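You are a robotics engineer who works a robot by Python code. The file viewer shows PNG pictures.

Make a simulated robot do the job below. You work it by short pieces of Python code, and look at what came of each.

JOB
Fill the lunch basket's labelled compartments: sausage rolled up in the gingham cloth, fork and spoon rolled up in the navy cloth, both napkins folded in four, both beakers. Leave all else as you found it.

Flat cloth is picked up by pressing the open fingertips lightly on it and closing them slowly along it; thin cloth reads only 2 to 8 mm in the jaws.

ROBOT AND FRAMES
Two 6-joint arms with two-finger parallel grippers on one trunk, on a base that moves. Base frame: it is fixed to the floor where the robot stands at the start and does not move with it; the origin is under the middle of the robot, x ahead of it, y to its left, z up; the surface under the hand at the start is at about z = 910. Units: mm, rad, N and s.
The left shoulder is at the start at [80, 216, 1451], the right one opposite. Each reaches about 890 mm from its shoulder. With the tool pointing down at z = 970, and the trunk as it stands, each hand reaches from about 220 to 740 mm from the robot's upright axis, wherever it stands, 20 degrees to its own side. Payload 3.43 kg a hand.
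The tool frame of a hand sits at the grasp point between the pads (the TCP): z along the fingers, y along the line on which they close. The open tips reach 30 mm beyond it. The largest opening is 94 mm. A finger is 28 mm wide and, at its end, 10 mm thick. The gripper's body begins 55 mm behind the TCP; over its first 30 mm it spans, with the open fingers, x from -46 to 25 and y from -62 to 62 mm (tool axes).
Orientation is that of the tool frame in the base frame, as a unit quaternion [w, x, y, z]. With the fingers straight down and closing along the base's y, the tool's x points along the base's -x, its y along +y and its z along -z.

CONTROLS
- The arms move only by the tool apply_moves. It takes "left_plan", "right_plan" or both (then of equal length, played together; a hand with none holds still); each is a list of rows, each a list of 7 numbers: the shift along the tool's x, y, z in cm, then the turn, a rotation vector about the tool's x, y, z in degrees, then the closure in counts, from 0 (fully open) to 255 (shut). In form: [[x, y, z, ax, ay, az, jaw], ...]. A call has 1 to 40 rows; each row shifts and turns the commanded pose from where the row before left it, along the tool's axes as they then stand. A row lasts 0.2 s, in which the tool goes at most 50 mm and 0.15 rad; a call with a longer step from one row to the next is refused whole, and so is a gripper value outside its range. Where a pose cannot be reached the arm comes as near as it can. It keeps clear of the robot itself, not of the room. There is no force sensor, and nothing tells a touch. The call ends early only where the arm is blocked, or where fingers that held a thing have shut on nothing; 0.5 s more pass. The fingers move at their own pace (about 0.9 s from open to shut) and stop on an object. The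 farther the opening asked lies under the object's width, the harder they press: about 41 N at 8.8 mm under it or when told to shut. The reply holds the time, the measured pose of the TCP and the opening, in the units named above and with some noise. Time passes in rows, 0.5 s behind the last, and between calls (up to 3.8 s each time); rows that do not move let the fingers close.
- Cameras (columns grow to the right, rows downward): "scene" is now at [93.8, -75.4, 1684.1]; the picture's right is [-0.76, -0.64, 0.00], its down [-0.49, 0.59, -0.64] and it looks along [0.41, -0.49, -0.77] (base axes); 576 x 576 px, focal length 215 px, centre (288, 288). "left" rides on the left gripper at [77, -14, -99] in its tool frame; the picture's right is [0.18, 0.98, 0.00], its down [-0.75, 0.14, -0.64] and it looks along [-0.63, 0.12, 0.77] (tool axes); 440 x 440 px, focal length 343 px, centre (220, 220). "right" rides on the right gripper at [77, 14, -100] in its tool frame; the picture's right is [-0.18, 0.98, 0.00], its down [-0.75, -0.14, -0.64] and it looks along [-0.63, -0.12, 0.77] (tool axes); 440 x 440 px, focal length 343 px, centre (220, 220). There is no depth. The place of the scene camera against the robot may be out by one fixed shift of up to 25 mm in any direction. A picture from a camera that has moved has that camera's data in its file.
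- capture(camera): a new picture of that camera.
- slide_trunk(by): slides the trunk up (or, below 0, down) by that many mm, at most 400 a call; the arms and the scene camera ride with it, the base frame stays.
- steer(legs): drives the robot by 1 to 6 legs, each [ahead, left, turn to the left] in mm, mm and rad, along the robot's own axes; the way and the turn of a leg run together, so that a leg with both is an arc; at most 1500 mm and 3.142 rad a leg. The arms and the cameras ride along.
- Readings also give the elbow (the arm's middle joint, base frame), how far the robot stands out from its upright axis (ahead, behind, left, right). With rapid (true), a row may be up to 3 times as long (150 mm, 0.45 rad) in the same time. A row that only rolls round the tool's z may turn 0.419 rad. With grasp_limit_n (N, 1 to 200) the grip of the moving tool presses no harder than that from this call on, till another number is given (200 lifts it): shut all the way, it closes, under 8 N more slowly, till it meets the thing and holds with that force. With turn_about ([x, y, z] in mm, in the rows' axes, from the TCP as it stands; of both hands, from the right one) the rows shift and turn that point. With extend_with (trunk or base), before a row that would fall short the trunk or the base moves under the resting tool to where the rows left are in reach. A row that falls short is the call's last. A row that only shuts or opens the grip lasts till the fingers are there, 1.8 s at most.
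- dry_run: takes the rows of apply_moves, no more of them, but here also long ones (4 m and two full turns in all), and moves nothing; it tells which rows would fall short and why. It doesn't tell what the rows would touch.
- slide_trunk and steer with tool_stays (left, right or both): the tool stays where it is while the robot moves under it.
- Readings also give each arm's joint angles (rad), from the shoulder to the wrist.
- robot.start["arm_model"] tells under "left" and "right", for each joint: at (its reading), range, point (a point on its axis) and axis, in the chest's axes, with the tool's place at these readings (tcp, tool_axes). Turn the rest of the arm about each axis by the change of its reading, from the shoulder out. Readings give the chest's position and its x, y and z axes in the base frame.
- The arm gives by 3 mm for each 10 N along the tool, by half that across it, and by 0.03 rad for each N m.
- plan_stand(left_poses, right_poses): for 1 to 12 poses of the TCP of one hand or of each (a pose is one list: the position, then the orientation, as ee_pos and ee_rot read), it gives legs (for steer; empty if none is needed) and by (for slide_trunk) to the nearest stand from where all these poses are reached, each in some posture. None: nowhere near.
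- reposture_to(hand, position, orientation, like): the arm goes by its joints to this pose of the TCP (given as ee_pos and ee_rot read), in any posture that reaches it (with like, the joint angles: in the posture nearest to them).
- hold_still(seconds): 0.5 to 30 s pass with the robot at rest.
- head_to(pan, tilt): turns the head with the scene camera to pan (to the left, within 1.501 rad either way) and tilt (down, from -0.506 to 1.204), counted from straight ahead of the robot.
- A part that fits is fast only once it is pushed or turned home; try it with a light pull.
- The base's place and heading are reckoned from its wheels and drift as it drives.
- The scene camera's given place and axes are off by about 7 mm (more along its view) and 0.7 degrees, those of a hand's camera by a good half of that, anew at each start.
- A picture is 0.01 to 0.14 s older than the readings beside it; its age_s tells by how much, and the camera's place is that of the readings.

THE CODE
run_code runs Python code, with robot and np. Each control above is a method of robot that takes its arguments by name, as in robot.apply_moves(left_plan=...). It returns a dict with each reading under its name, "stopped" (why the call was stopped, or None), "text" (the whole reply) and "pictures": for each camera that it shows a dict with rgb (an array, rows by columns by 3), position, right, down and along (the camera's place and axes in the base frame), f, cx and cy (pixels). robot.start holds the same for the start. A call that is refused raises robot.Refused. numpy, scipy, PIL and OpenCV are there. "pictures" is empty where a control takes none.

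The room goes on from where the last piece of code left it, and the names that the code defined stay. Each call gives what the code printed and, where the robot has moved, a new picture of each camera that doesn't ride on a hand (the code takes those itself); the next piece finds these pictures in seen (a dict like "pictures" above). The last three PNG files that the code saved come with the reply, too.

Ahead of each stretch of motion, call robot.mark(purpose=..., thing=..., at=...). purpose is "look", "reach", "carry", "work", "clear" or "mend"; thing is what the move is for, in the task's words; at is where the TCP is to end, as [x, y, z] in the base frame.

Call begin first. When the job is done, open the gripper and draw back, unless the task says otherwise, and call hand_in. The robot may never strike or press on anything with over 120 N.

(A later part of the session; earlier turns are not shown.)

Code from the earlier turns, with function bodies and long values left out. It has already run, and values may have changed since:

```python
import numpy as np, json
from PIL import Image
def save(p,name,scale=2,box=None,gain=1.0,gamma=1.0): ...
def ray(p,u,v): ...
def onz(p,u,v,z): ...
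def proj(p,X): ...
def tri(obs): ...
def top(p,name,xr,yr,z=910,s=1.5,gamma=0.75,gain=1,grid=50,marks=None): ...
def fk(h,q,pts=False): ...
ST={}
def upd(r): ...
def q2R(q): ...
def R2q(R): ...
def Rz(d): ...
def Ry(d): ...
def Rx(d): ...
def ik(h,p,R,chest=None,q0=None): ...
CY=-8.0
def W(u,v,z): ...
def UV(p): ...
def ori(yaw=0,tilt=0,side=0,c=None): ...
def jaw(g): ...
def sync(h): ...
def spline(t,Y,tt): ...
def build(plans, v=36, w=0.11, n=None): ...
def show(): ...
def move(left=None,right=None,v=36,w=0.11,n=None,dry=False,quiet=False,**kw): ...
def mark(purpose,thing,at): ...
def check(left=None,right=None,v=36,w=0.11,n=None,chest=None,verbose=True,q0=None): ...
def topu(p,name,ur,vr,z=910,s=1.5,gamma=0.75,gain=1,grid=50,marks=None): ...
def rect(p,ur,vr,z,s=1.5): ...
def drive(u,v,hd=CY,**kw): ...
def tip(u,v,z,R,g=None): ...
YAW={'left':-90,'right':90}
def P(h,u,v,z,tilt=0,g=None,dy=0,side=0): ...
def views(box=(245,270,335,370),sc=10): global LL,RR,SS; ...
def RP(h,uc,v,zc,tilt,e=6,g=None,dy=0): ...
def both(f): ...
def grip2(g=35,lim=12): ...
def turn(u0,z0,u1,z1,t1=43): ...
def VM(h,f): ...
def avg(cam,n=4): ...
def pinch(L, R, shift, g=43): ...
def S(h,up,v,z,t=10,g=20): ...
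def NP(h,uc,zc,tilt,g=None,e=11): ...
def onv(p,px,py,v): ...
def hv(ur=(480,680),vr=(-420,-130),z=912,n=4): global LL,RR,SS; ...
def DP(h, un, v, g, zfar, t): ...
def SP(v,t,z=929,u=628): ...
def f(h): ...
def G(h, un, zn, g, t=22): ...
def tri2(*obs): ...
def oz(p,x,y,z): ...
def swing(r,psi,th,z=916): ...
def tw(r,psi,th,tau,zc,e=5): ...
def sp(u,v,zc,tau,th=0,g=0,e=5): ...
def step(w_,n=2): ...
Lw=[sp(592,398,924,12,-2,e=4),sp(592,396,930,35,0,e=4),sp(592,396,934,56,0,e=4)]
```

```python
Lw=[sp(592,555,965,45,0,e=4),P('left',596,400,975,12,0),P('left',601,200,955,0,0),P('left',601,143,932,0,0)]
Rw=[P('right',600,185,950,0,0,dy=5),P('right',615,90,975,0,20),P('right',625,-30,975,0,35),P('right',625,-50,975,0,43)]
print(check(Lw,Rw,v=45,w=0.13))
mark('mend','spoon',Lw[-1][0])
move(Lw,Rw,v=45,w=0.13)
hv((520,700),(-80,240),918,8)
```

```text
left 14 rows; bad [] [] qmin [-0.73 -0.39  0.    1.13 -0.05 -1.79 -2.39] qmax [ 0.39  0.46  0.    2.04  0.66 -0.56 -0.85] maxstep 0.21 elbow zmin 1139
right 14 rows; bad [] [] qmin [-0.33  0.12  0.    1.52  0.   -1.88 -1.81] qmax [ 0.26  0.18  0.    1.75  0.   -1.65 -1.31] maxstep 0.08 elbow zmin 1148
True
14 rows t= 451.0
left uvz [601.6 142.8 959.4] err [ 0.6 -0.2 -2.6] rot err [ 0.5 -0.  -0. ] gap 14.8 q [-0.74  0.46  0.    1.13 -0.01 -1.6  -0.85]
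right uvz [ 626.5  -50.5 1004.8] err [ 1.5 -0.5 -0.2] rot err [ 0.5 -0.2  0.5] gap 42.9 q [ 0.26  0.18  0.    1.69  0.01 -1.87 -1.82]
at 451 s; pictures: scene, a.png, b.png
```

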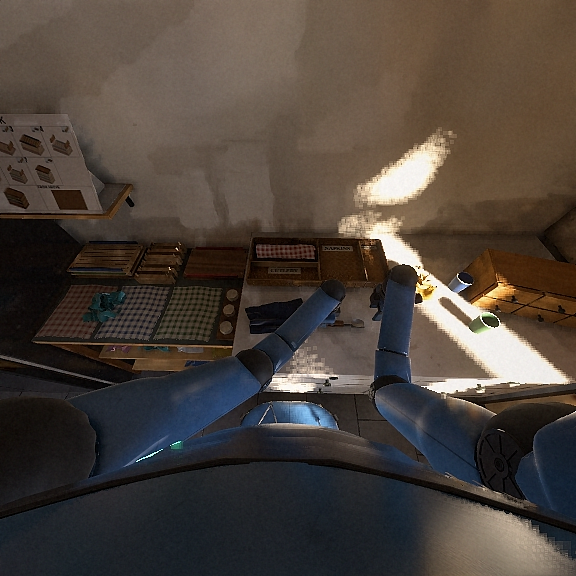

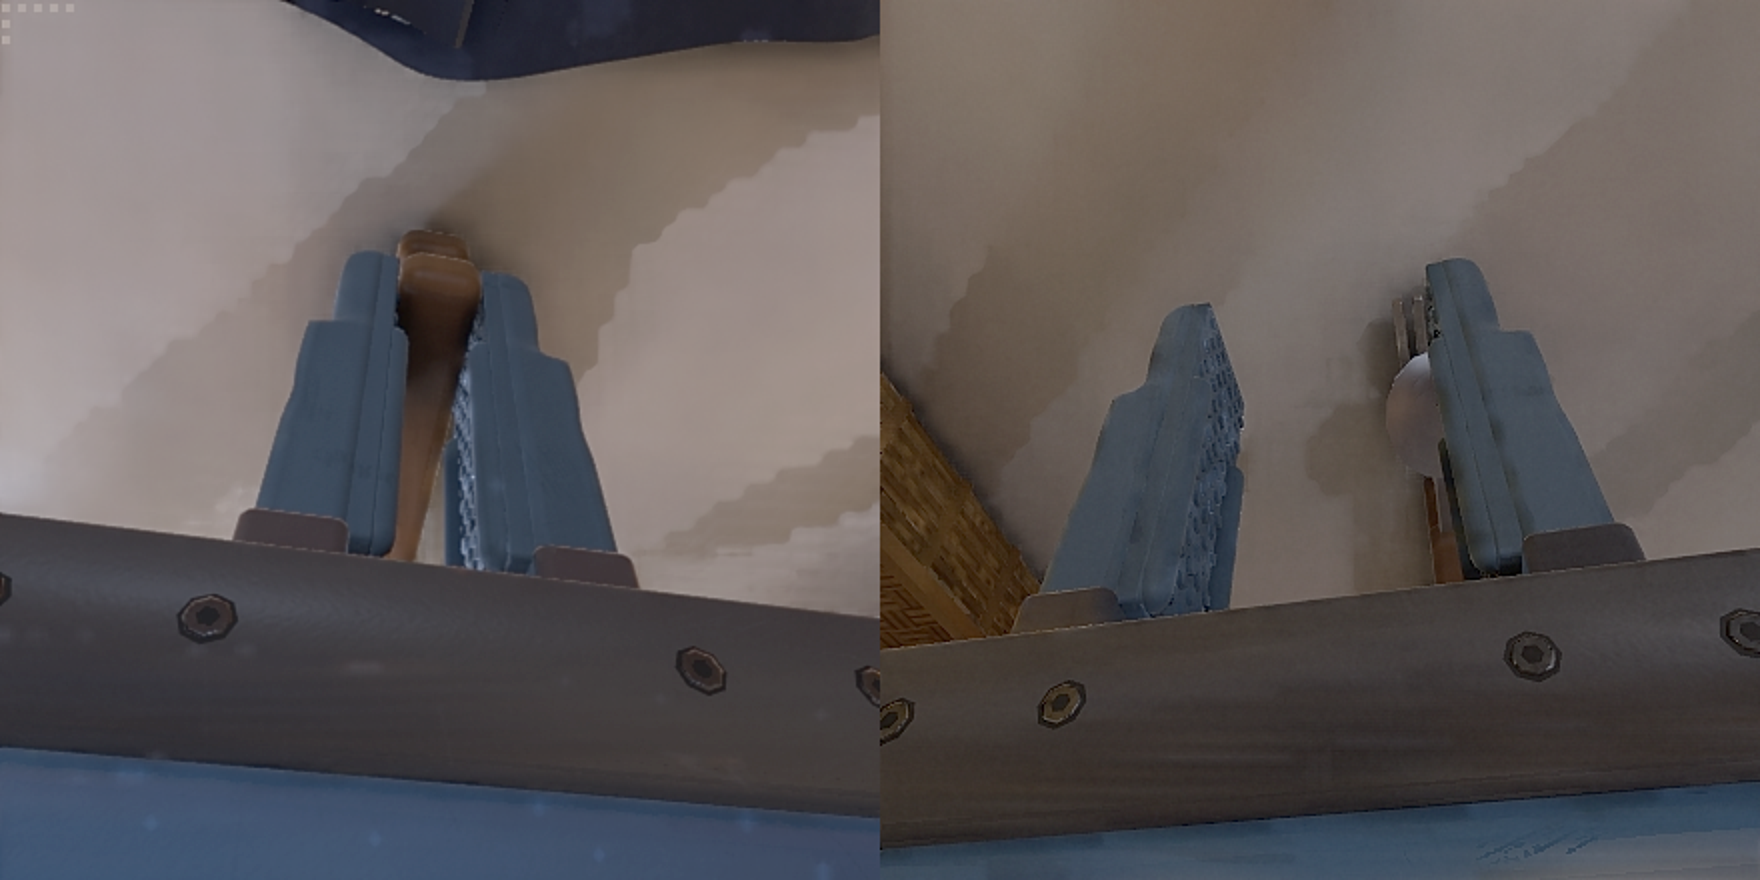

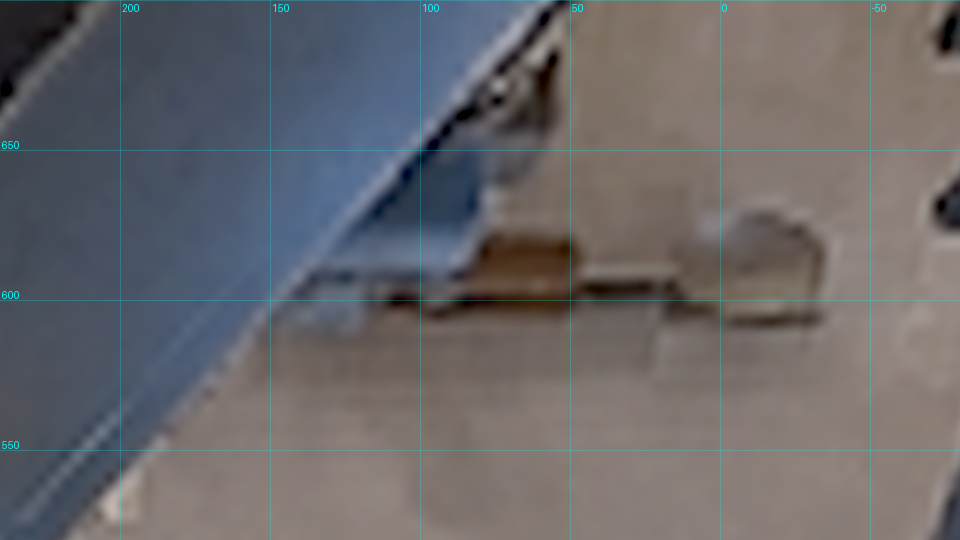

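```python
LL=avg('left',12);RR=avg('right',12);r=robot.capture(camera='left');upd(r);show()
save(LL,'a.png',10,(180,100,260,170),gamma=.6,gain=1.2)
save(RR,'b.png',6,(230,130,330,300),gamma=.6,gain=1.2)
print('fork end',oz(LL,199,123,914),oz(LL,235,125,914),'spoon end',oz(LL,200,138,934),oz(LL,240,141,934))
```

```text
left uvz [601.6 142.8 959.4] err [ 0.6 -0.2 -2.6] rot err [ 0.5 -0.  -0. ] gap 14.8 q [-0.74  0.46  0.    1.13 -0.01 -1.6  -0.85]
right uvz [ 626.5  -50.5 1004.8] err [ 1.5 -0.5 -0.2] rot err [ 0.5 -0.2  0.5] gap 42.9 q [ 0.26  0.18  0.    1.69  0.01 -1.87 -1.82]
fork end [592.3 151.9 914. ] [608.3 153.9 914. ] spoon end [593.2 154.6 934. ] [609.1 156.2 934. ]
at 451 s; pictures: a.png, b.png
```

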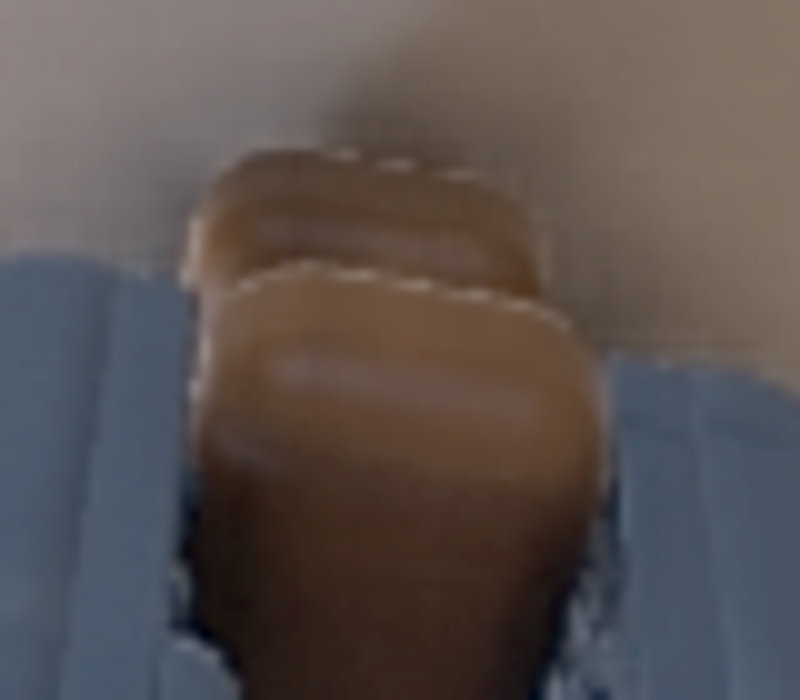

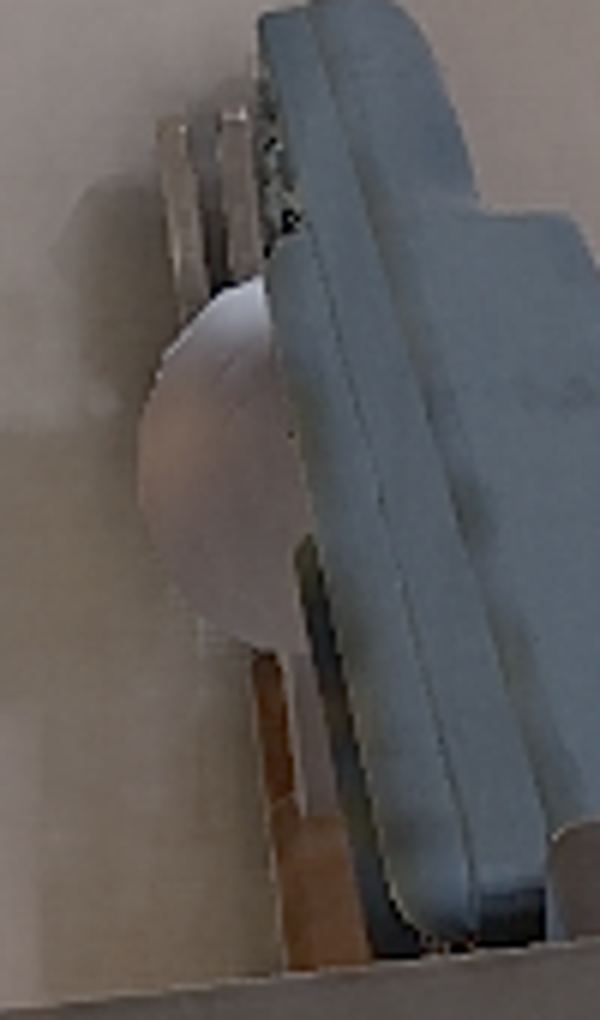

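```python
move([P('left',600.1,142,925,0,0),P('left',600.1,142,921,0,0)],None,n=[2,2])
LL=avg('left',6);RR=avg('right',6)
save(LL,'a.png',8,(180,100,260,170),gamma=.6,gain=1.2)
save(RR,'b.png',5,(230,130,330,300),gamma=.6,gain=1.2)
```

```text
4 rows t= 451.9
left uvz [601.4 141.7 951.9] err [ 1.3 -0.3  0.9] rot err [ 0.4 -0.1 -0. ] gap 14.8 q [-0.74  0.47  0.    1.09 -0.   -1.57 -0.85]
right uvz [ 625.2  -50.1 1004.8] err [ 0.2 -0.1 -0.2] rot err [ 0.5 -0.2  0.5] gap 42.9 q [ 0.26  0.18  0.    1.69  0.01 -1.87 -1.82]
at 452 s; pictures: scene, a.png, b.png
```

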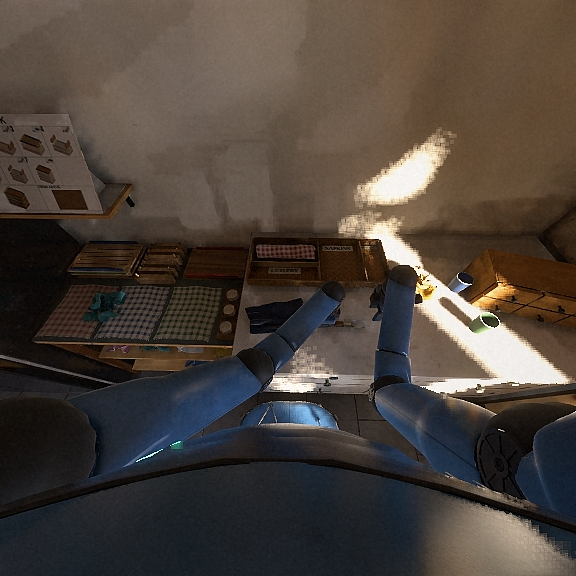

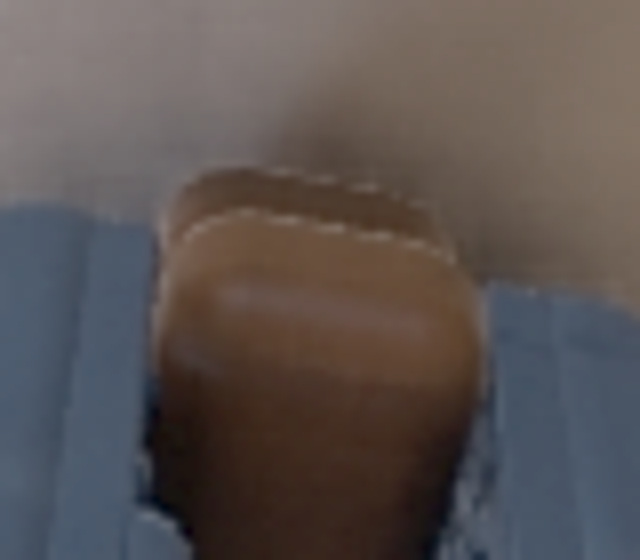

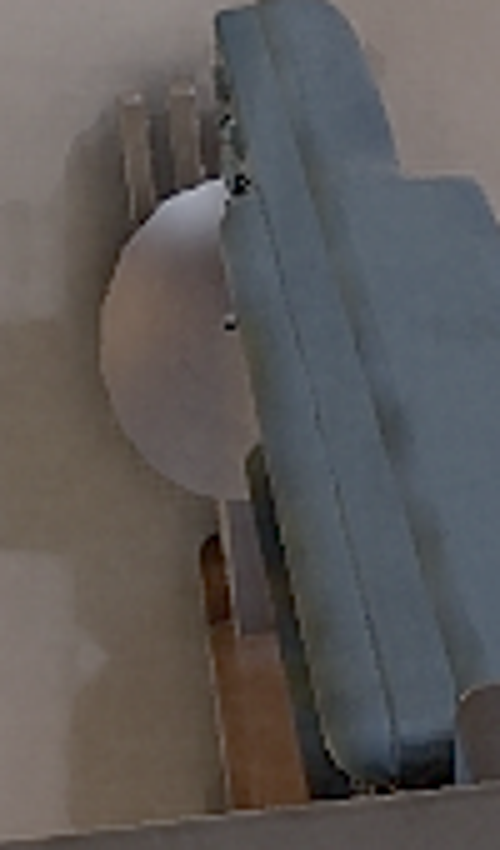

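```python
mark('clear','spoon',W(601,145,975))
move([P('left',600.3,142,921.6,0,27),P('left',600.5,143,945,0,30)],None,n=[3,2],quiet=True)
RR=avg('right',6); save(RR,'c.png',5,(230,130,330,300),gamma=.6,gain=1.2)
Lw=[P('left',612,230,975,0,43,dy=4),P('left',636,422,962,0,43,dy=13)]
Rw=[P('right',640,20,980,0,43,dy=4),P('right',679,236,962,0,43,dy=13)]
mark('reach','navy cloth',Lw[-1][0])
print(check(Lw,Rw,v=45))
move(Lw,Rw,v=45,grasp_limit_n=200)
hv((520,760),(-60,480),914,6)
```

```text
left 9 rows; bad [] [] qmin [-0.74  0.2   0.    1.19 -0.   -1.83 -1.21] qmax [-0.15  0.45  0.    1.63 -0.   -1.65 -0.85] maxstep 0.12 elbow zmin 1155
right 9 rows; bad [] [] qmin [-0.37  0.17  0.    1.34  0.   -1.88 -1.81] qmax [ 0.26  0.39  0.    1.7   0.   -1.73 -1.41] maxstep 0.1 elbow zmin 1152
True
9 rows t= 456.5
left uvz [635.7 422.5 991.8] err [-0.3  0.5 -0.2] rot err [ 0.5  0.  -0.2] gap 43.3 q [-0.16  0.2   0.    1.62 -0.01 -1.82 -1.21]
right uvz [679.6 237.  992.2] err [0.6 1.  0.2] rot err [0.  0.  0.1] gap 42.9 q [-0.37  0.39  0.    1.34  0.   -1.73 -1.41]
at 456 s; pictures: scene, c.png, a.png, b.png
```

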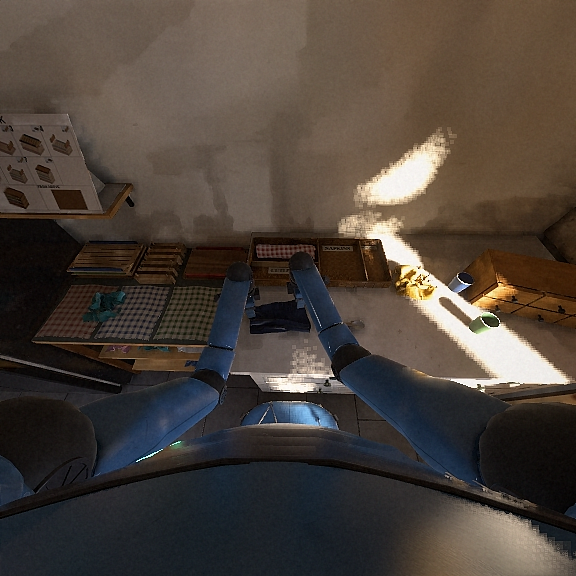

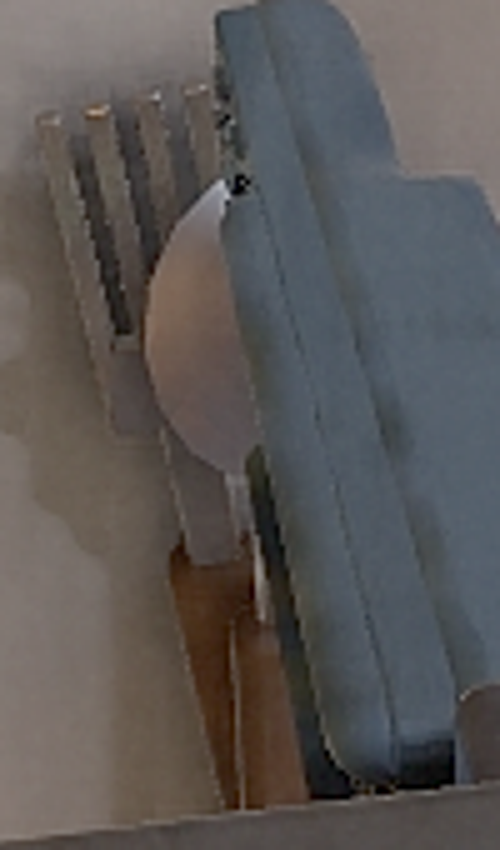

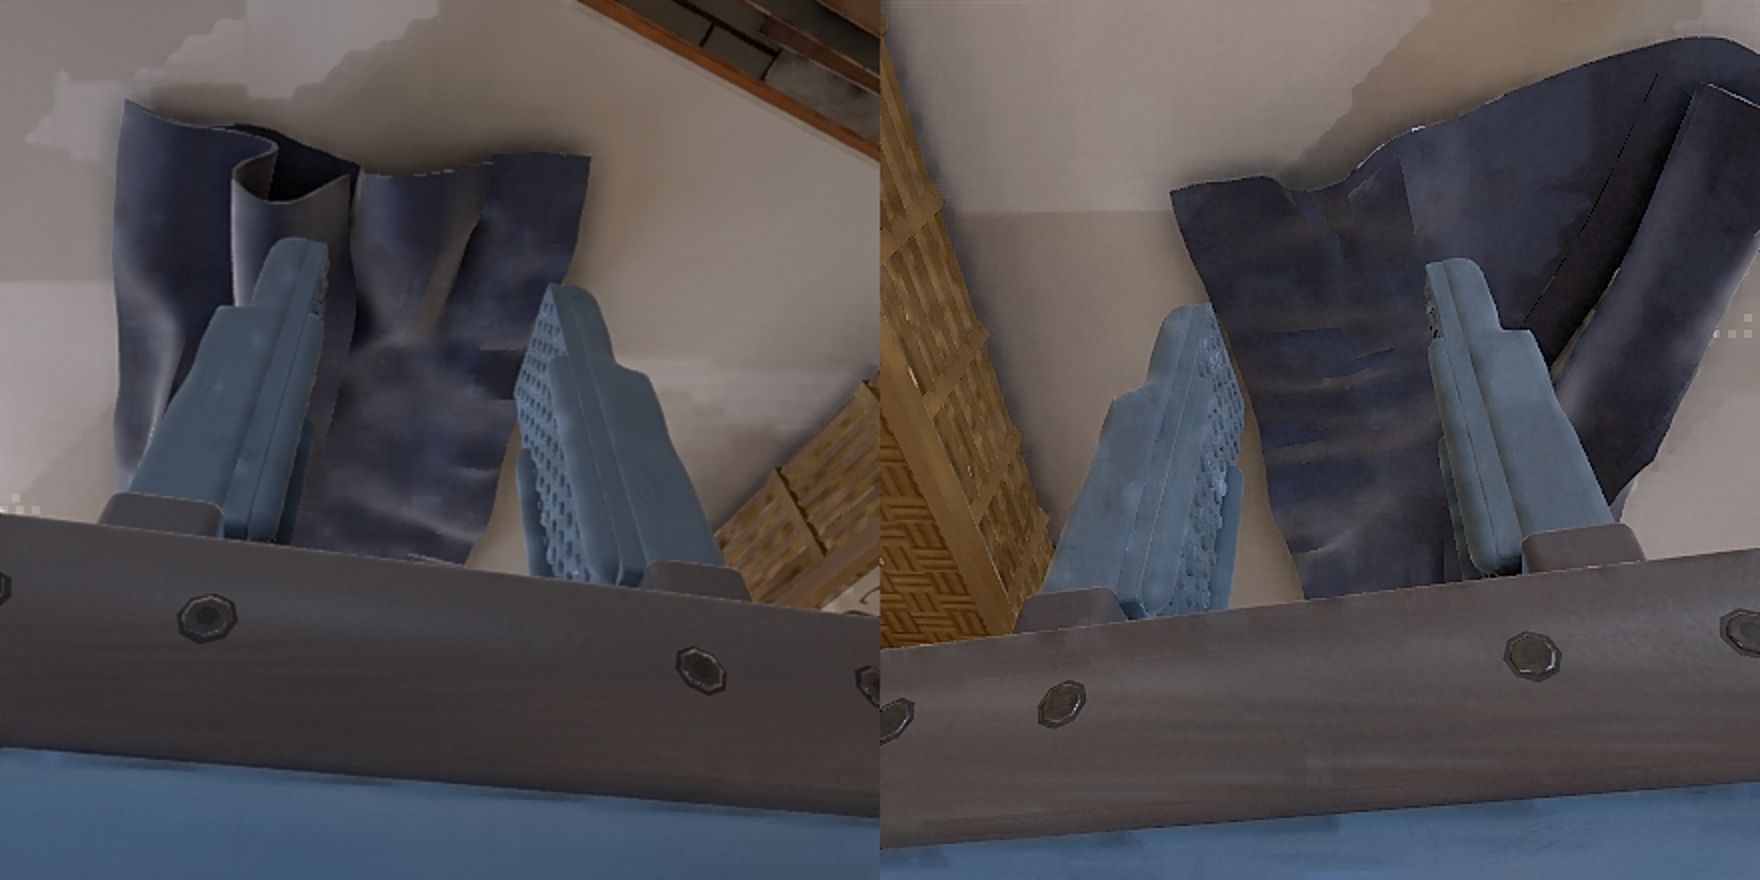

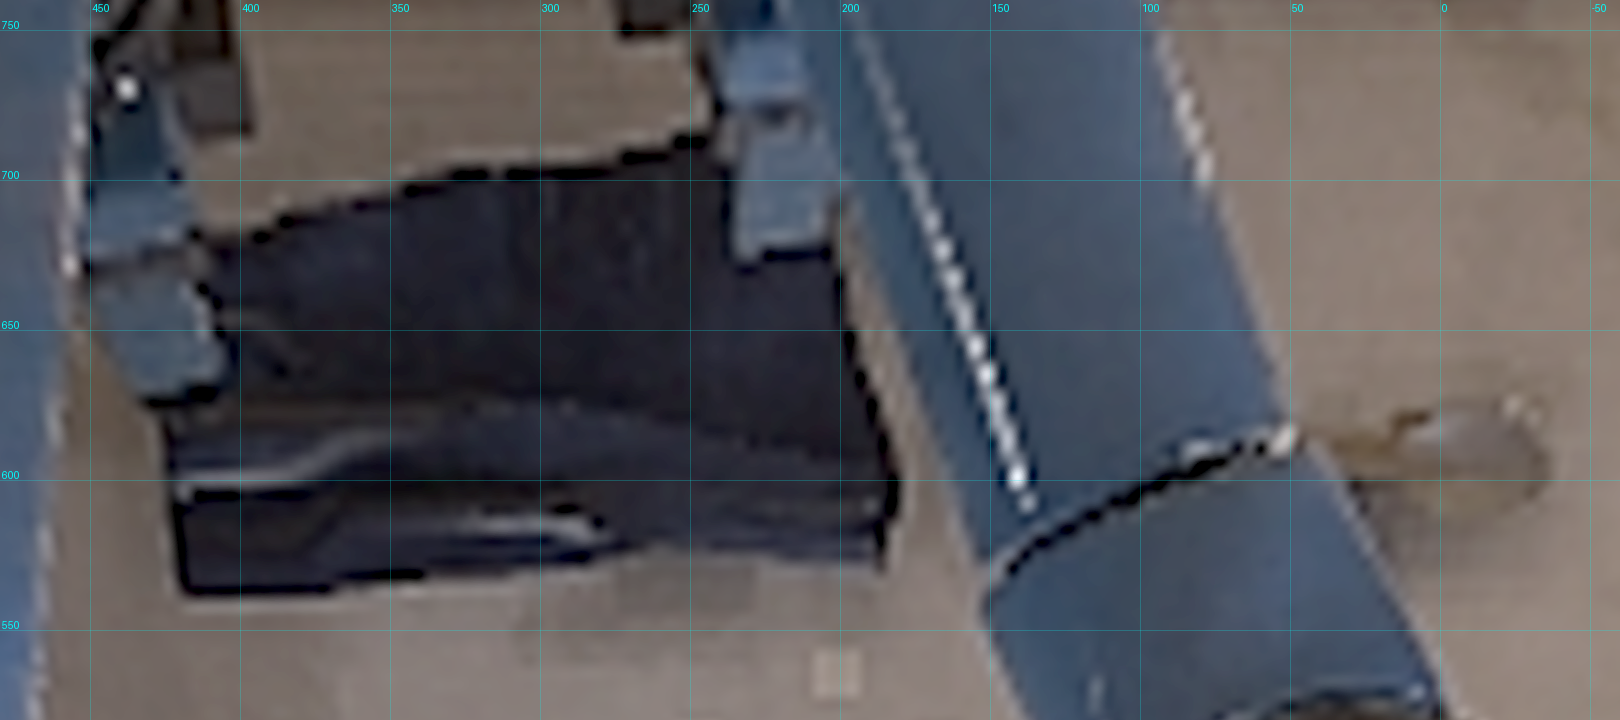

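```python
LL=avg('left',10);RR=avg('right',10)
topu(LL,'a.png',(540,720),(340,480),z=912,s=5.5,gamma=.55,gain=1.2,grid=20)
topu(RR,'b.png',(560,750),(170,310),z=912,s=5.5,gamma=.55,gain=1.2,grid=20)
```

```text
at 456 s; pictures: a.png, b.png
```

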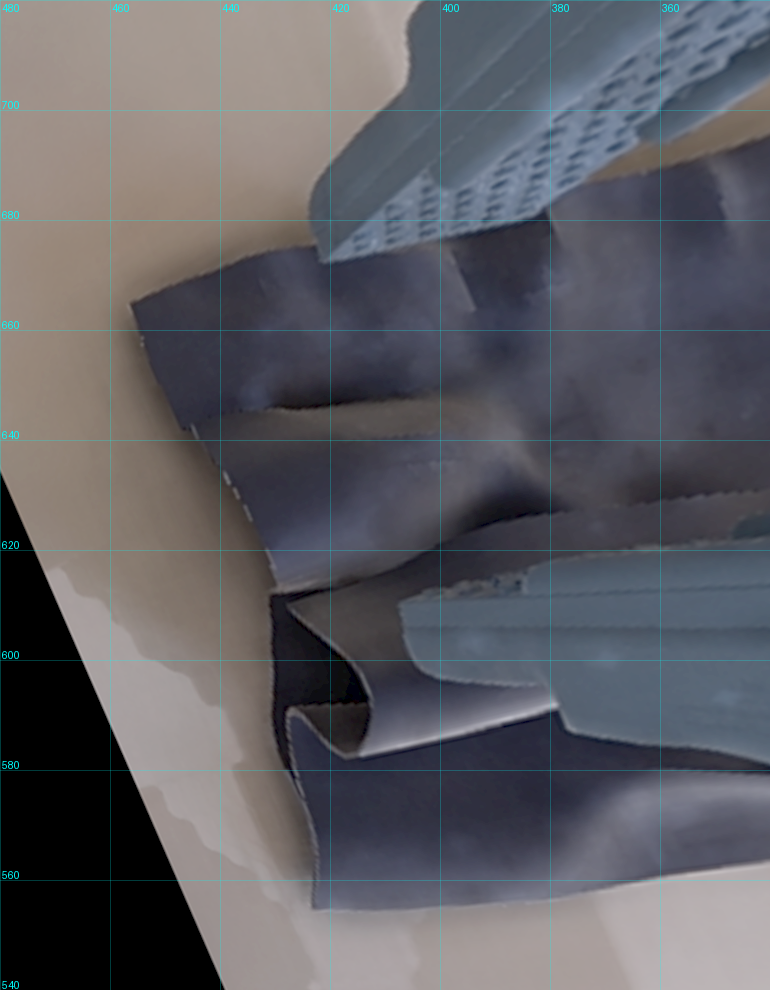

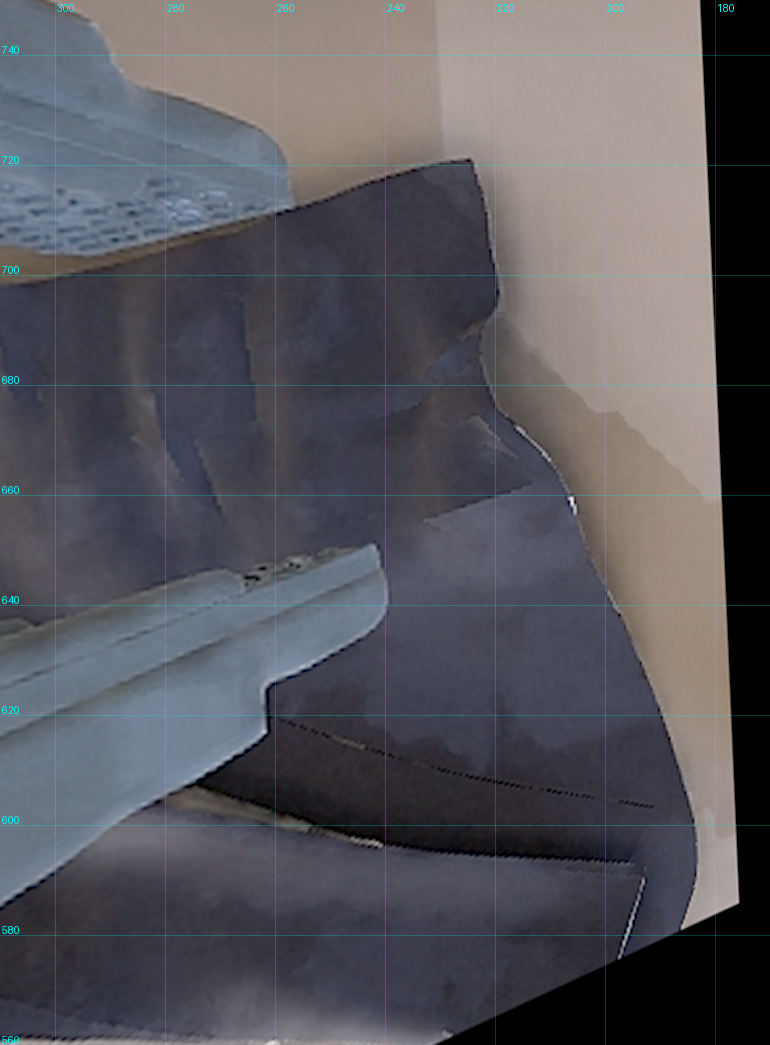

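```python
def pinch2(L,R,shift,g=43,zp=908.6):
    # L,R: (u,v,dy) of the open TCP; shift along the closing line (negative = toward robot for dy=0)
    a={h:p for h,p in(('left',L),('right',R)) if p is not None}
    t=0.5 if shift<0 else -0.5
    def Q(h,z,s,gg):
        u,v,dy=a[h];d=np.radians(dy)
        return tip(u+s*np.cos(d),v+s*np.sin(d),z,ori(YAW[h],t,0,c=CY+dy),gg)
    move(*[[Q(h,920,0,g),Q(h,zp,0,g)] if h in a else None for h in('left','right')],v=[20,6],quiet=True)
    print('press z',[round(ST[h+'_ee_pos'][2],1) for h in a])
    move(*[[Q(h,zp,shift,0)] if h in a else None for h in('left','right')],n=[9],quiet=True,grasp_limit_n=200)
    G_=[ST[h+'_finger_gap'] for h in a];print('gaps',G_)
    return all(1.2<x<4.6 for x in G_)
mark('reach','navy cloth',W(645,423,940))
ok=pinch2((645.3,423.3,13),(685.8,240,13),-15,g=36)
show()
hv((520,760),(140,480),914,4)
```

```text
press z [941.5, 941.4]
gaps [0.0, 2.2]
left uvz [631.5 420.2 941.3] err [1.  0.3 2.7] rot err [ 0.3 -0.1 -0.4] gap 0.0 q [-0.16  0.17  0.    1.5  -0.01 -1.66 -1.2 ]
right uvz [671.8 237.  941.3] err [0.8 0.4 2.7] rot err [ 0.2 -0.2  0.2] gap 2.2 q [-0.38  0.37  0.    1.22  0.   -1.57 -1.4 ]
at 460 s; pictures: scene, a.png, b.png
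```

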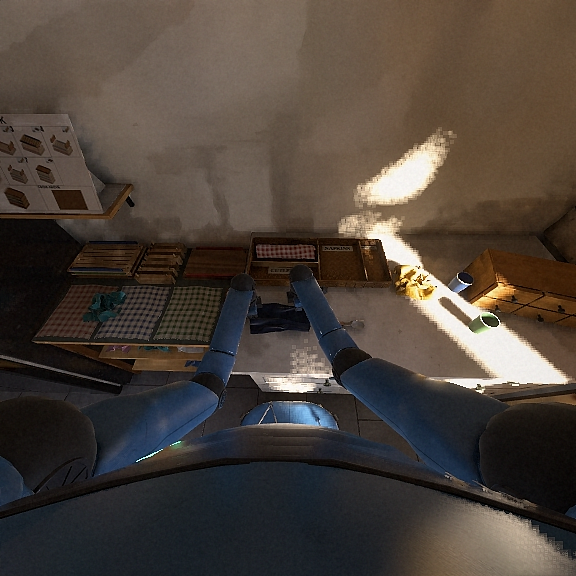

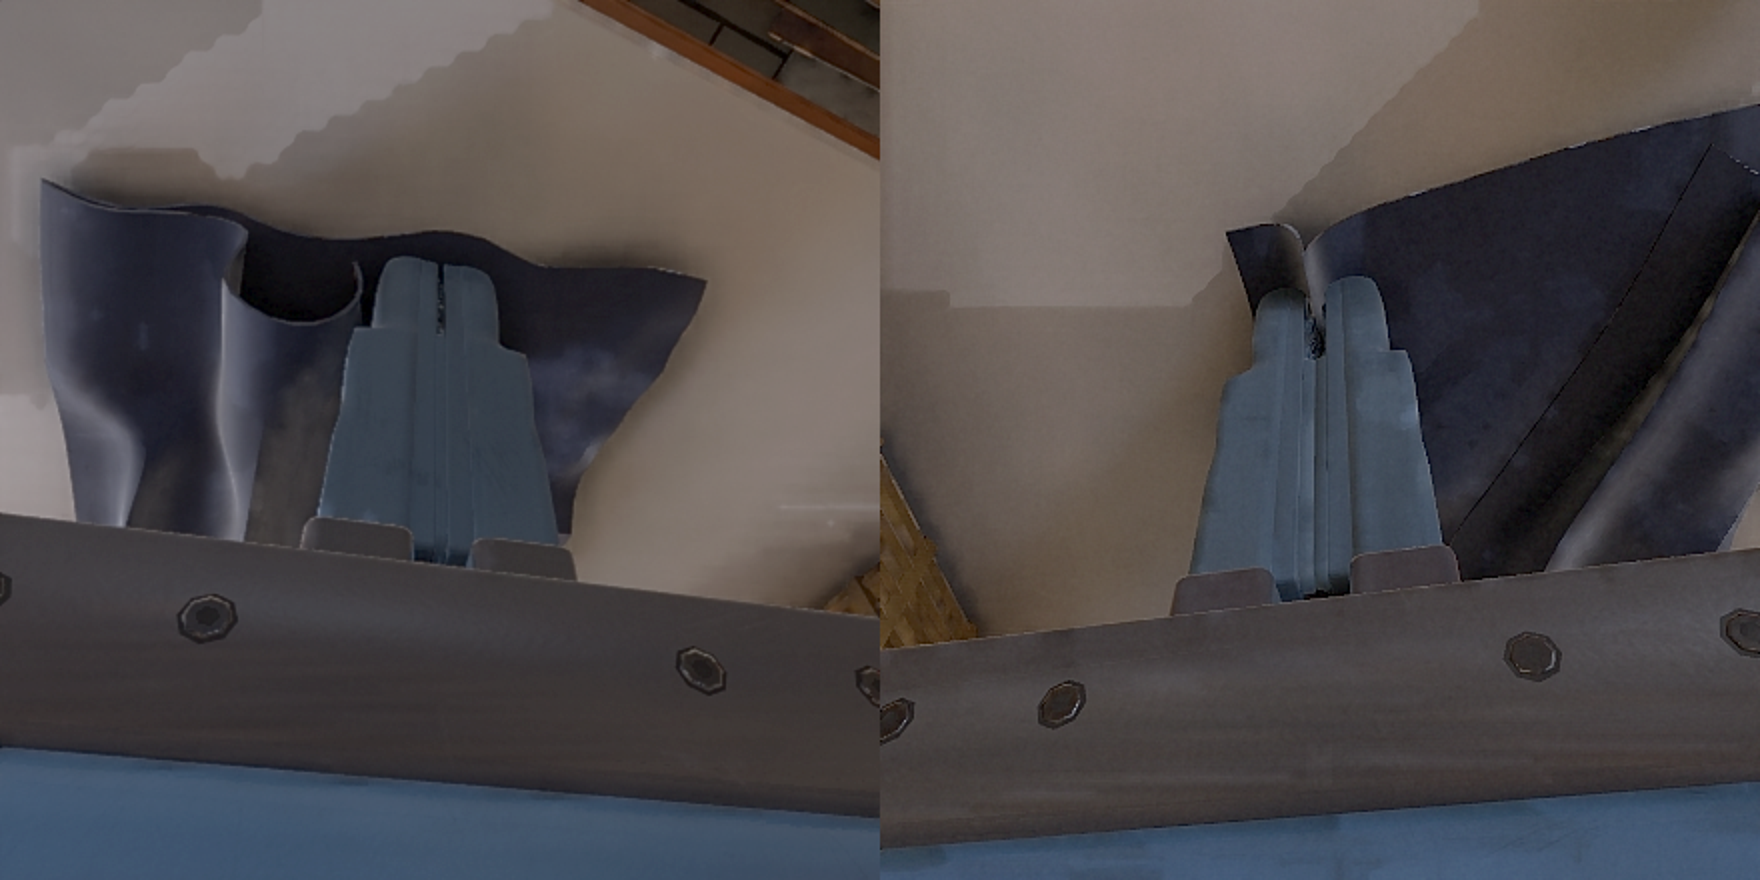

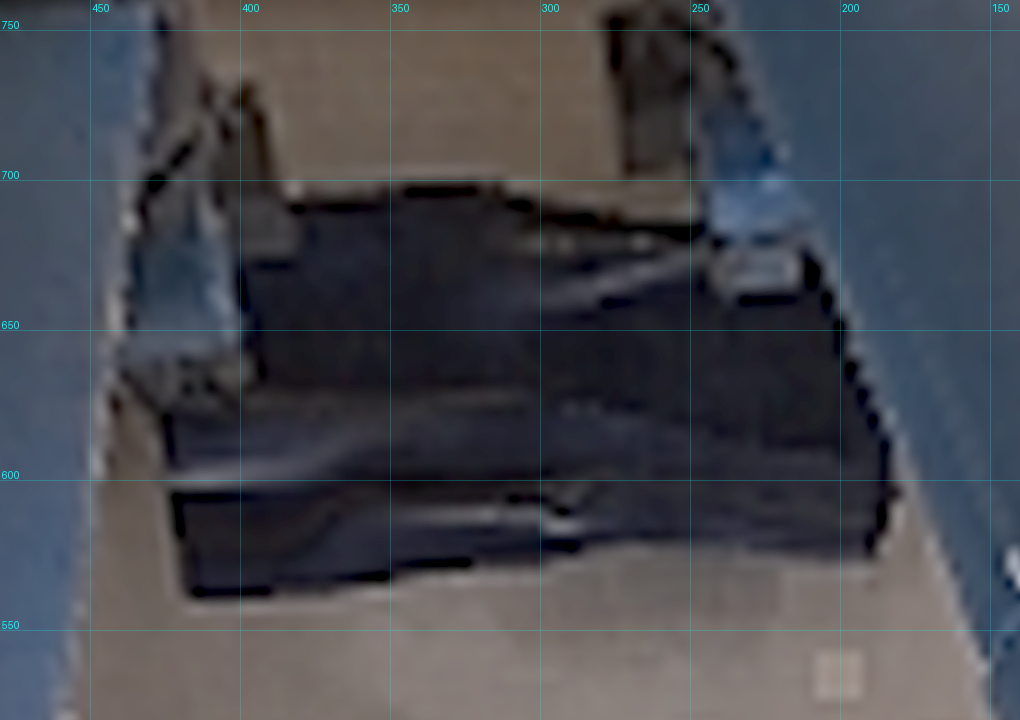

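```python
LL=avg('left',8)
for x,y in ((706,282),(665,372),(625,412),(585,470),(572,533),(545,266),(440,231)): print(oz(LL,x/2,y/2,911.5))
topu(LL,'a.png',(560,720),(360,480),z=912,s=5.5,gamma=.55,gain=1.2,grid=20)
```

```text
[680.4 451.3 911.5]
[685.8 429.3 911.5]
[683.7 415.9 911.5]
[684.6 396.1 911.5]
[693.5 374.2 911.5]
[647.9 441.4 911.5]
[625.3 439.8 911.5]
at 460 s; pictures: a.png
```

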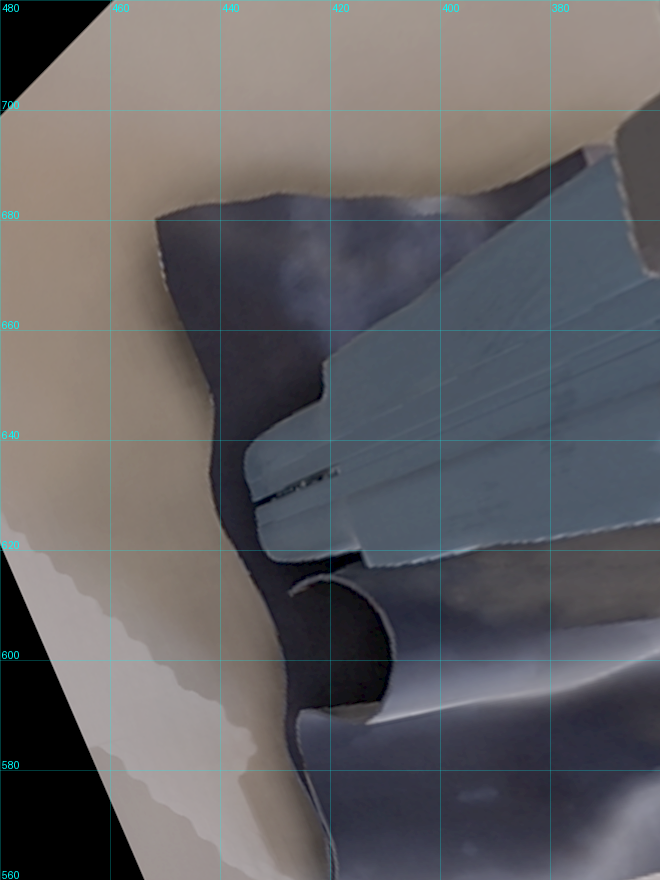

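```python
mark('mend','navy cloth',W(650,423,940))
move([P('left',636,421,922,0,10,dy=12),P('left',650,423,924,0,43,dy=8)],None,n=[1,3],quiet=True)
ok=pinch2((650,423,8),None,-18,g=43,zp=908.3)
show()
hv((520,760),(140,480),914,4)
```

```text
press z [941.9]
gaps [1.9]
left uvz [632.8 420.3 941.9] err [ 0.9 -0.2  3.6] rot err [ 0.2 -0.5 -0.2] gap 1.9 q [-0.16  0.17  0.    1.5  -0.01 -1.66 -1.29]
right uvz [671.2 236.9 941.3] err [0.2 0.3 2.7] rot err [ 0.1 -0.1  0.2] gap 2.2 q [-0.38  0.37  0.    1.22  0.   -1.58 -1.4 ]
at 465 s; pictures: scene, a.png, b.png
```

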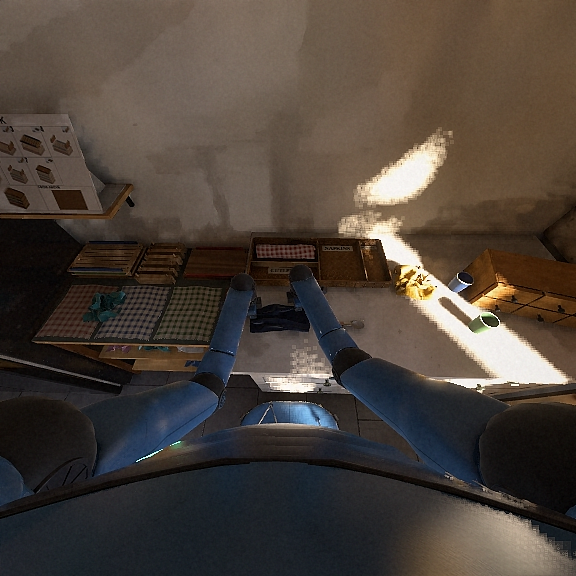

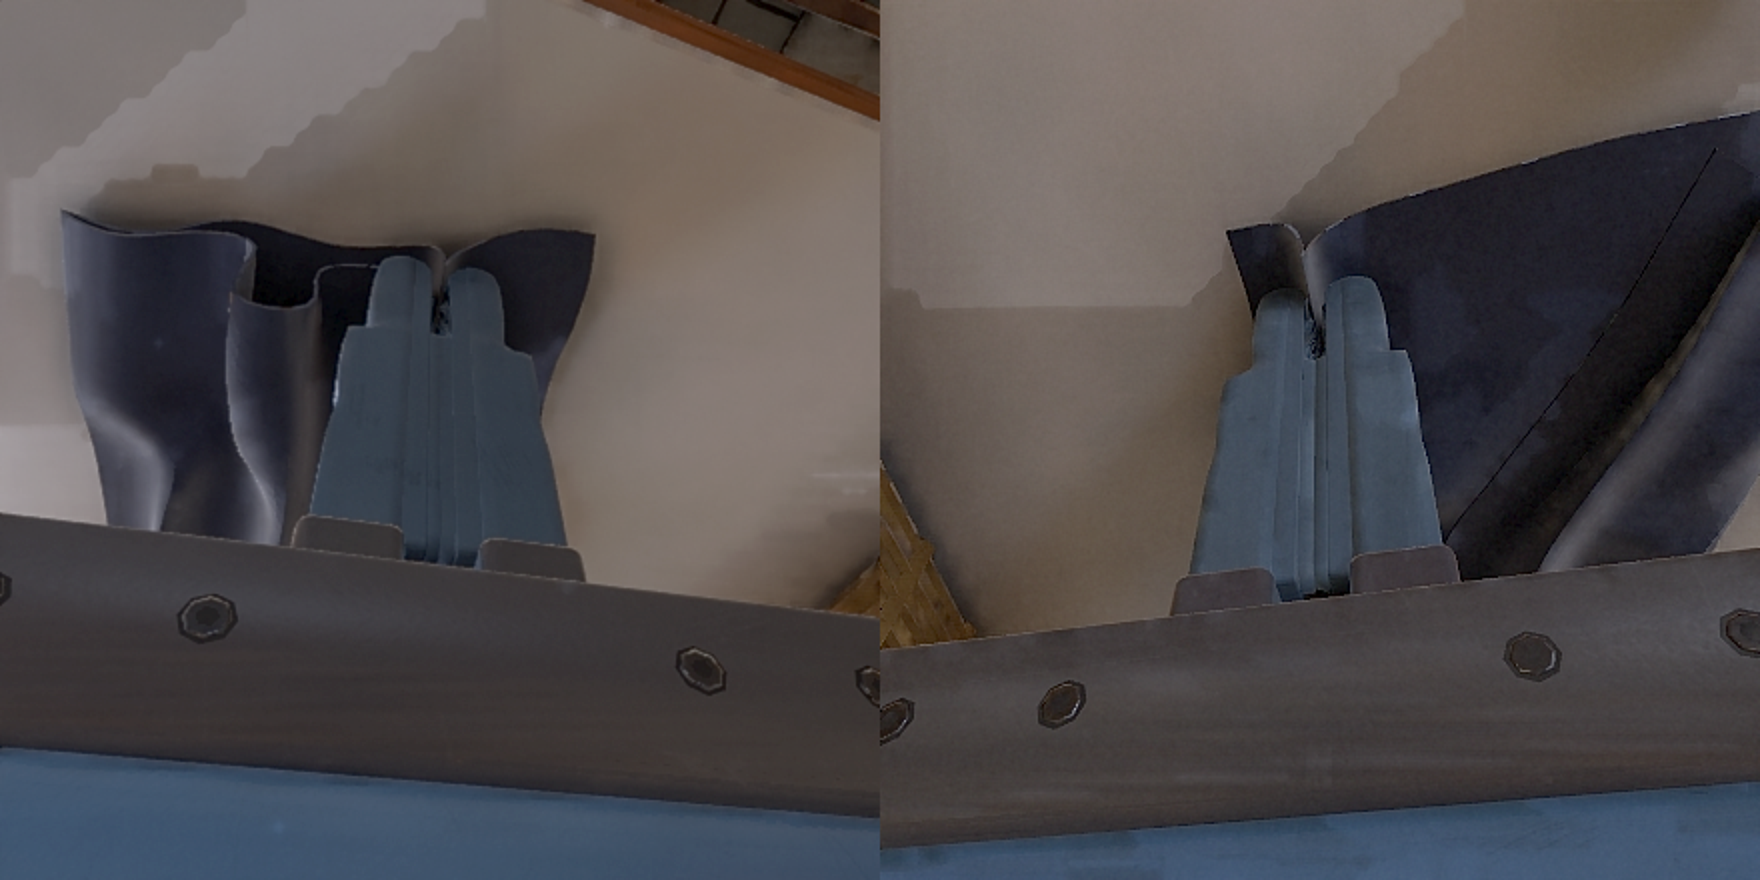

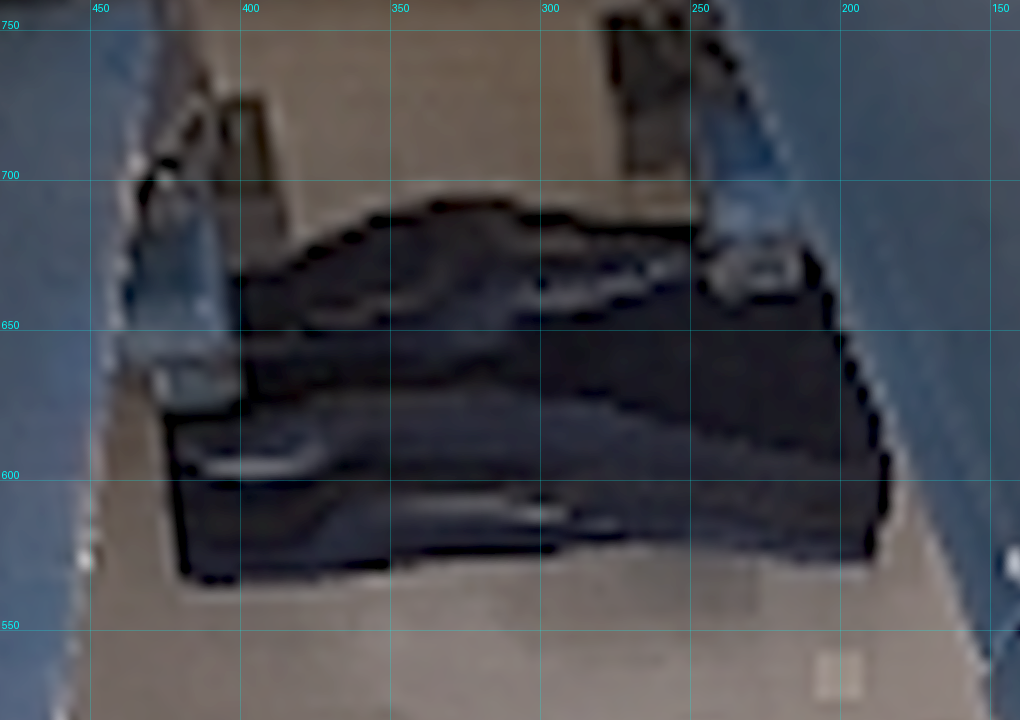

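```python
def HH(u,vc,z,tilt,sp_=190,g=0,dy=0):
    d=np.radians(dy);o=[]
    for h,s_ in(('left',1),('right',-1)):
        o.append(tip(u-s_*sp_/2*np.sin(d),vc+s_*sp_/2*np.cos(d),z,ori(YAW[h],tilt,0,c=CY+dy),g))
    return o
def path(*ws): return [w[0] for w in ws],[w[1] for w in ws]
Lw,Rw=path(HH(648,328,950,3,188,dy=10),HH(640,326,1040,15,190,dy=4),HH(640,322,1142,29,191))
print(check(Lw,Rw,v=30))
mark('carry','navy cloth',Lw[-1][0])
move(Lw,Rw,v=30)
robot.hold_still(seconds=1.0)
SS=avg('scene',8);LL=avg('left',4);RR=avg('right',4)
save(SS,'b.png',4,(190,190,420,400),gamma=.6,gain=1.2)
Image.fromarray(np.hstack([(((LL['rgb']/255)**.6)*255).astype(np.uint8),(((RR['rgb']/255)**.6)*255).astype(np.uint8)])).resize((1760,880),Image.BICUBIC).save('a.png')
```

```text
left 10 rows; bad [] [] qmin [-0.22  0.08  0.    1.48 -0.1  -1.87 -1.43] qmax [-0.16  0.17  0.    2.28 -0.   -1.65 -1.25] maxstep 0.09 elbow zmin 1145
right 10 rows; bad [] [] qmin [-0.51  0.17  0.    1.2  -0.26 -1.89 -1.4 ] qmax [-0.38  0.37  0.    2.17 -0.   -1.57 -1.18] maxstep 0.12 elbow zmin 1152
True
10 rows t= 467.1
left uvz [ 624.8  416.2 1168.2] err [-0.7 -1.3 -0. ] rot err [0.3 0.2 0.1] gap 1.9 q [-0.22  0.09  0.    2.28 -0.11 -1.88 -1.42]
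right uvz [ 625.2  225.3 1169.2] err [-0.2 -1.2  1. ] rot err [0.3 0.  0. ] gap 2.2 q [-0.51  0.17  0.    2.18 -0.26 -1.89 -1.18]
at 469 s; pictures: scene, b.png, a.png
```

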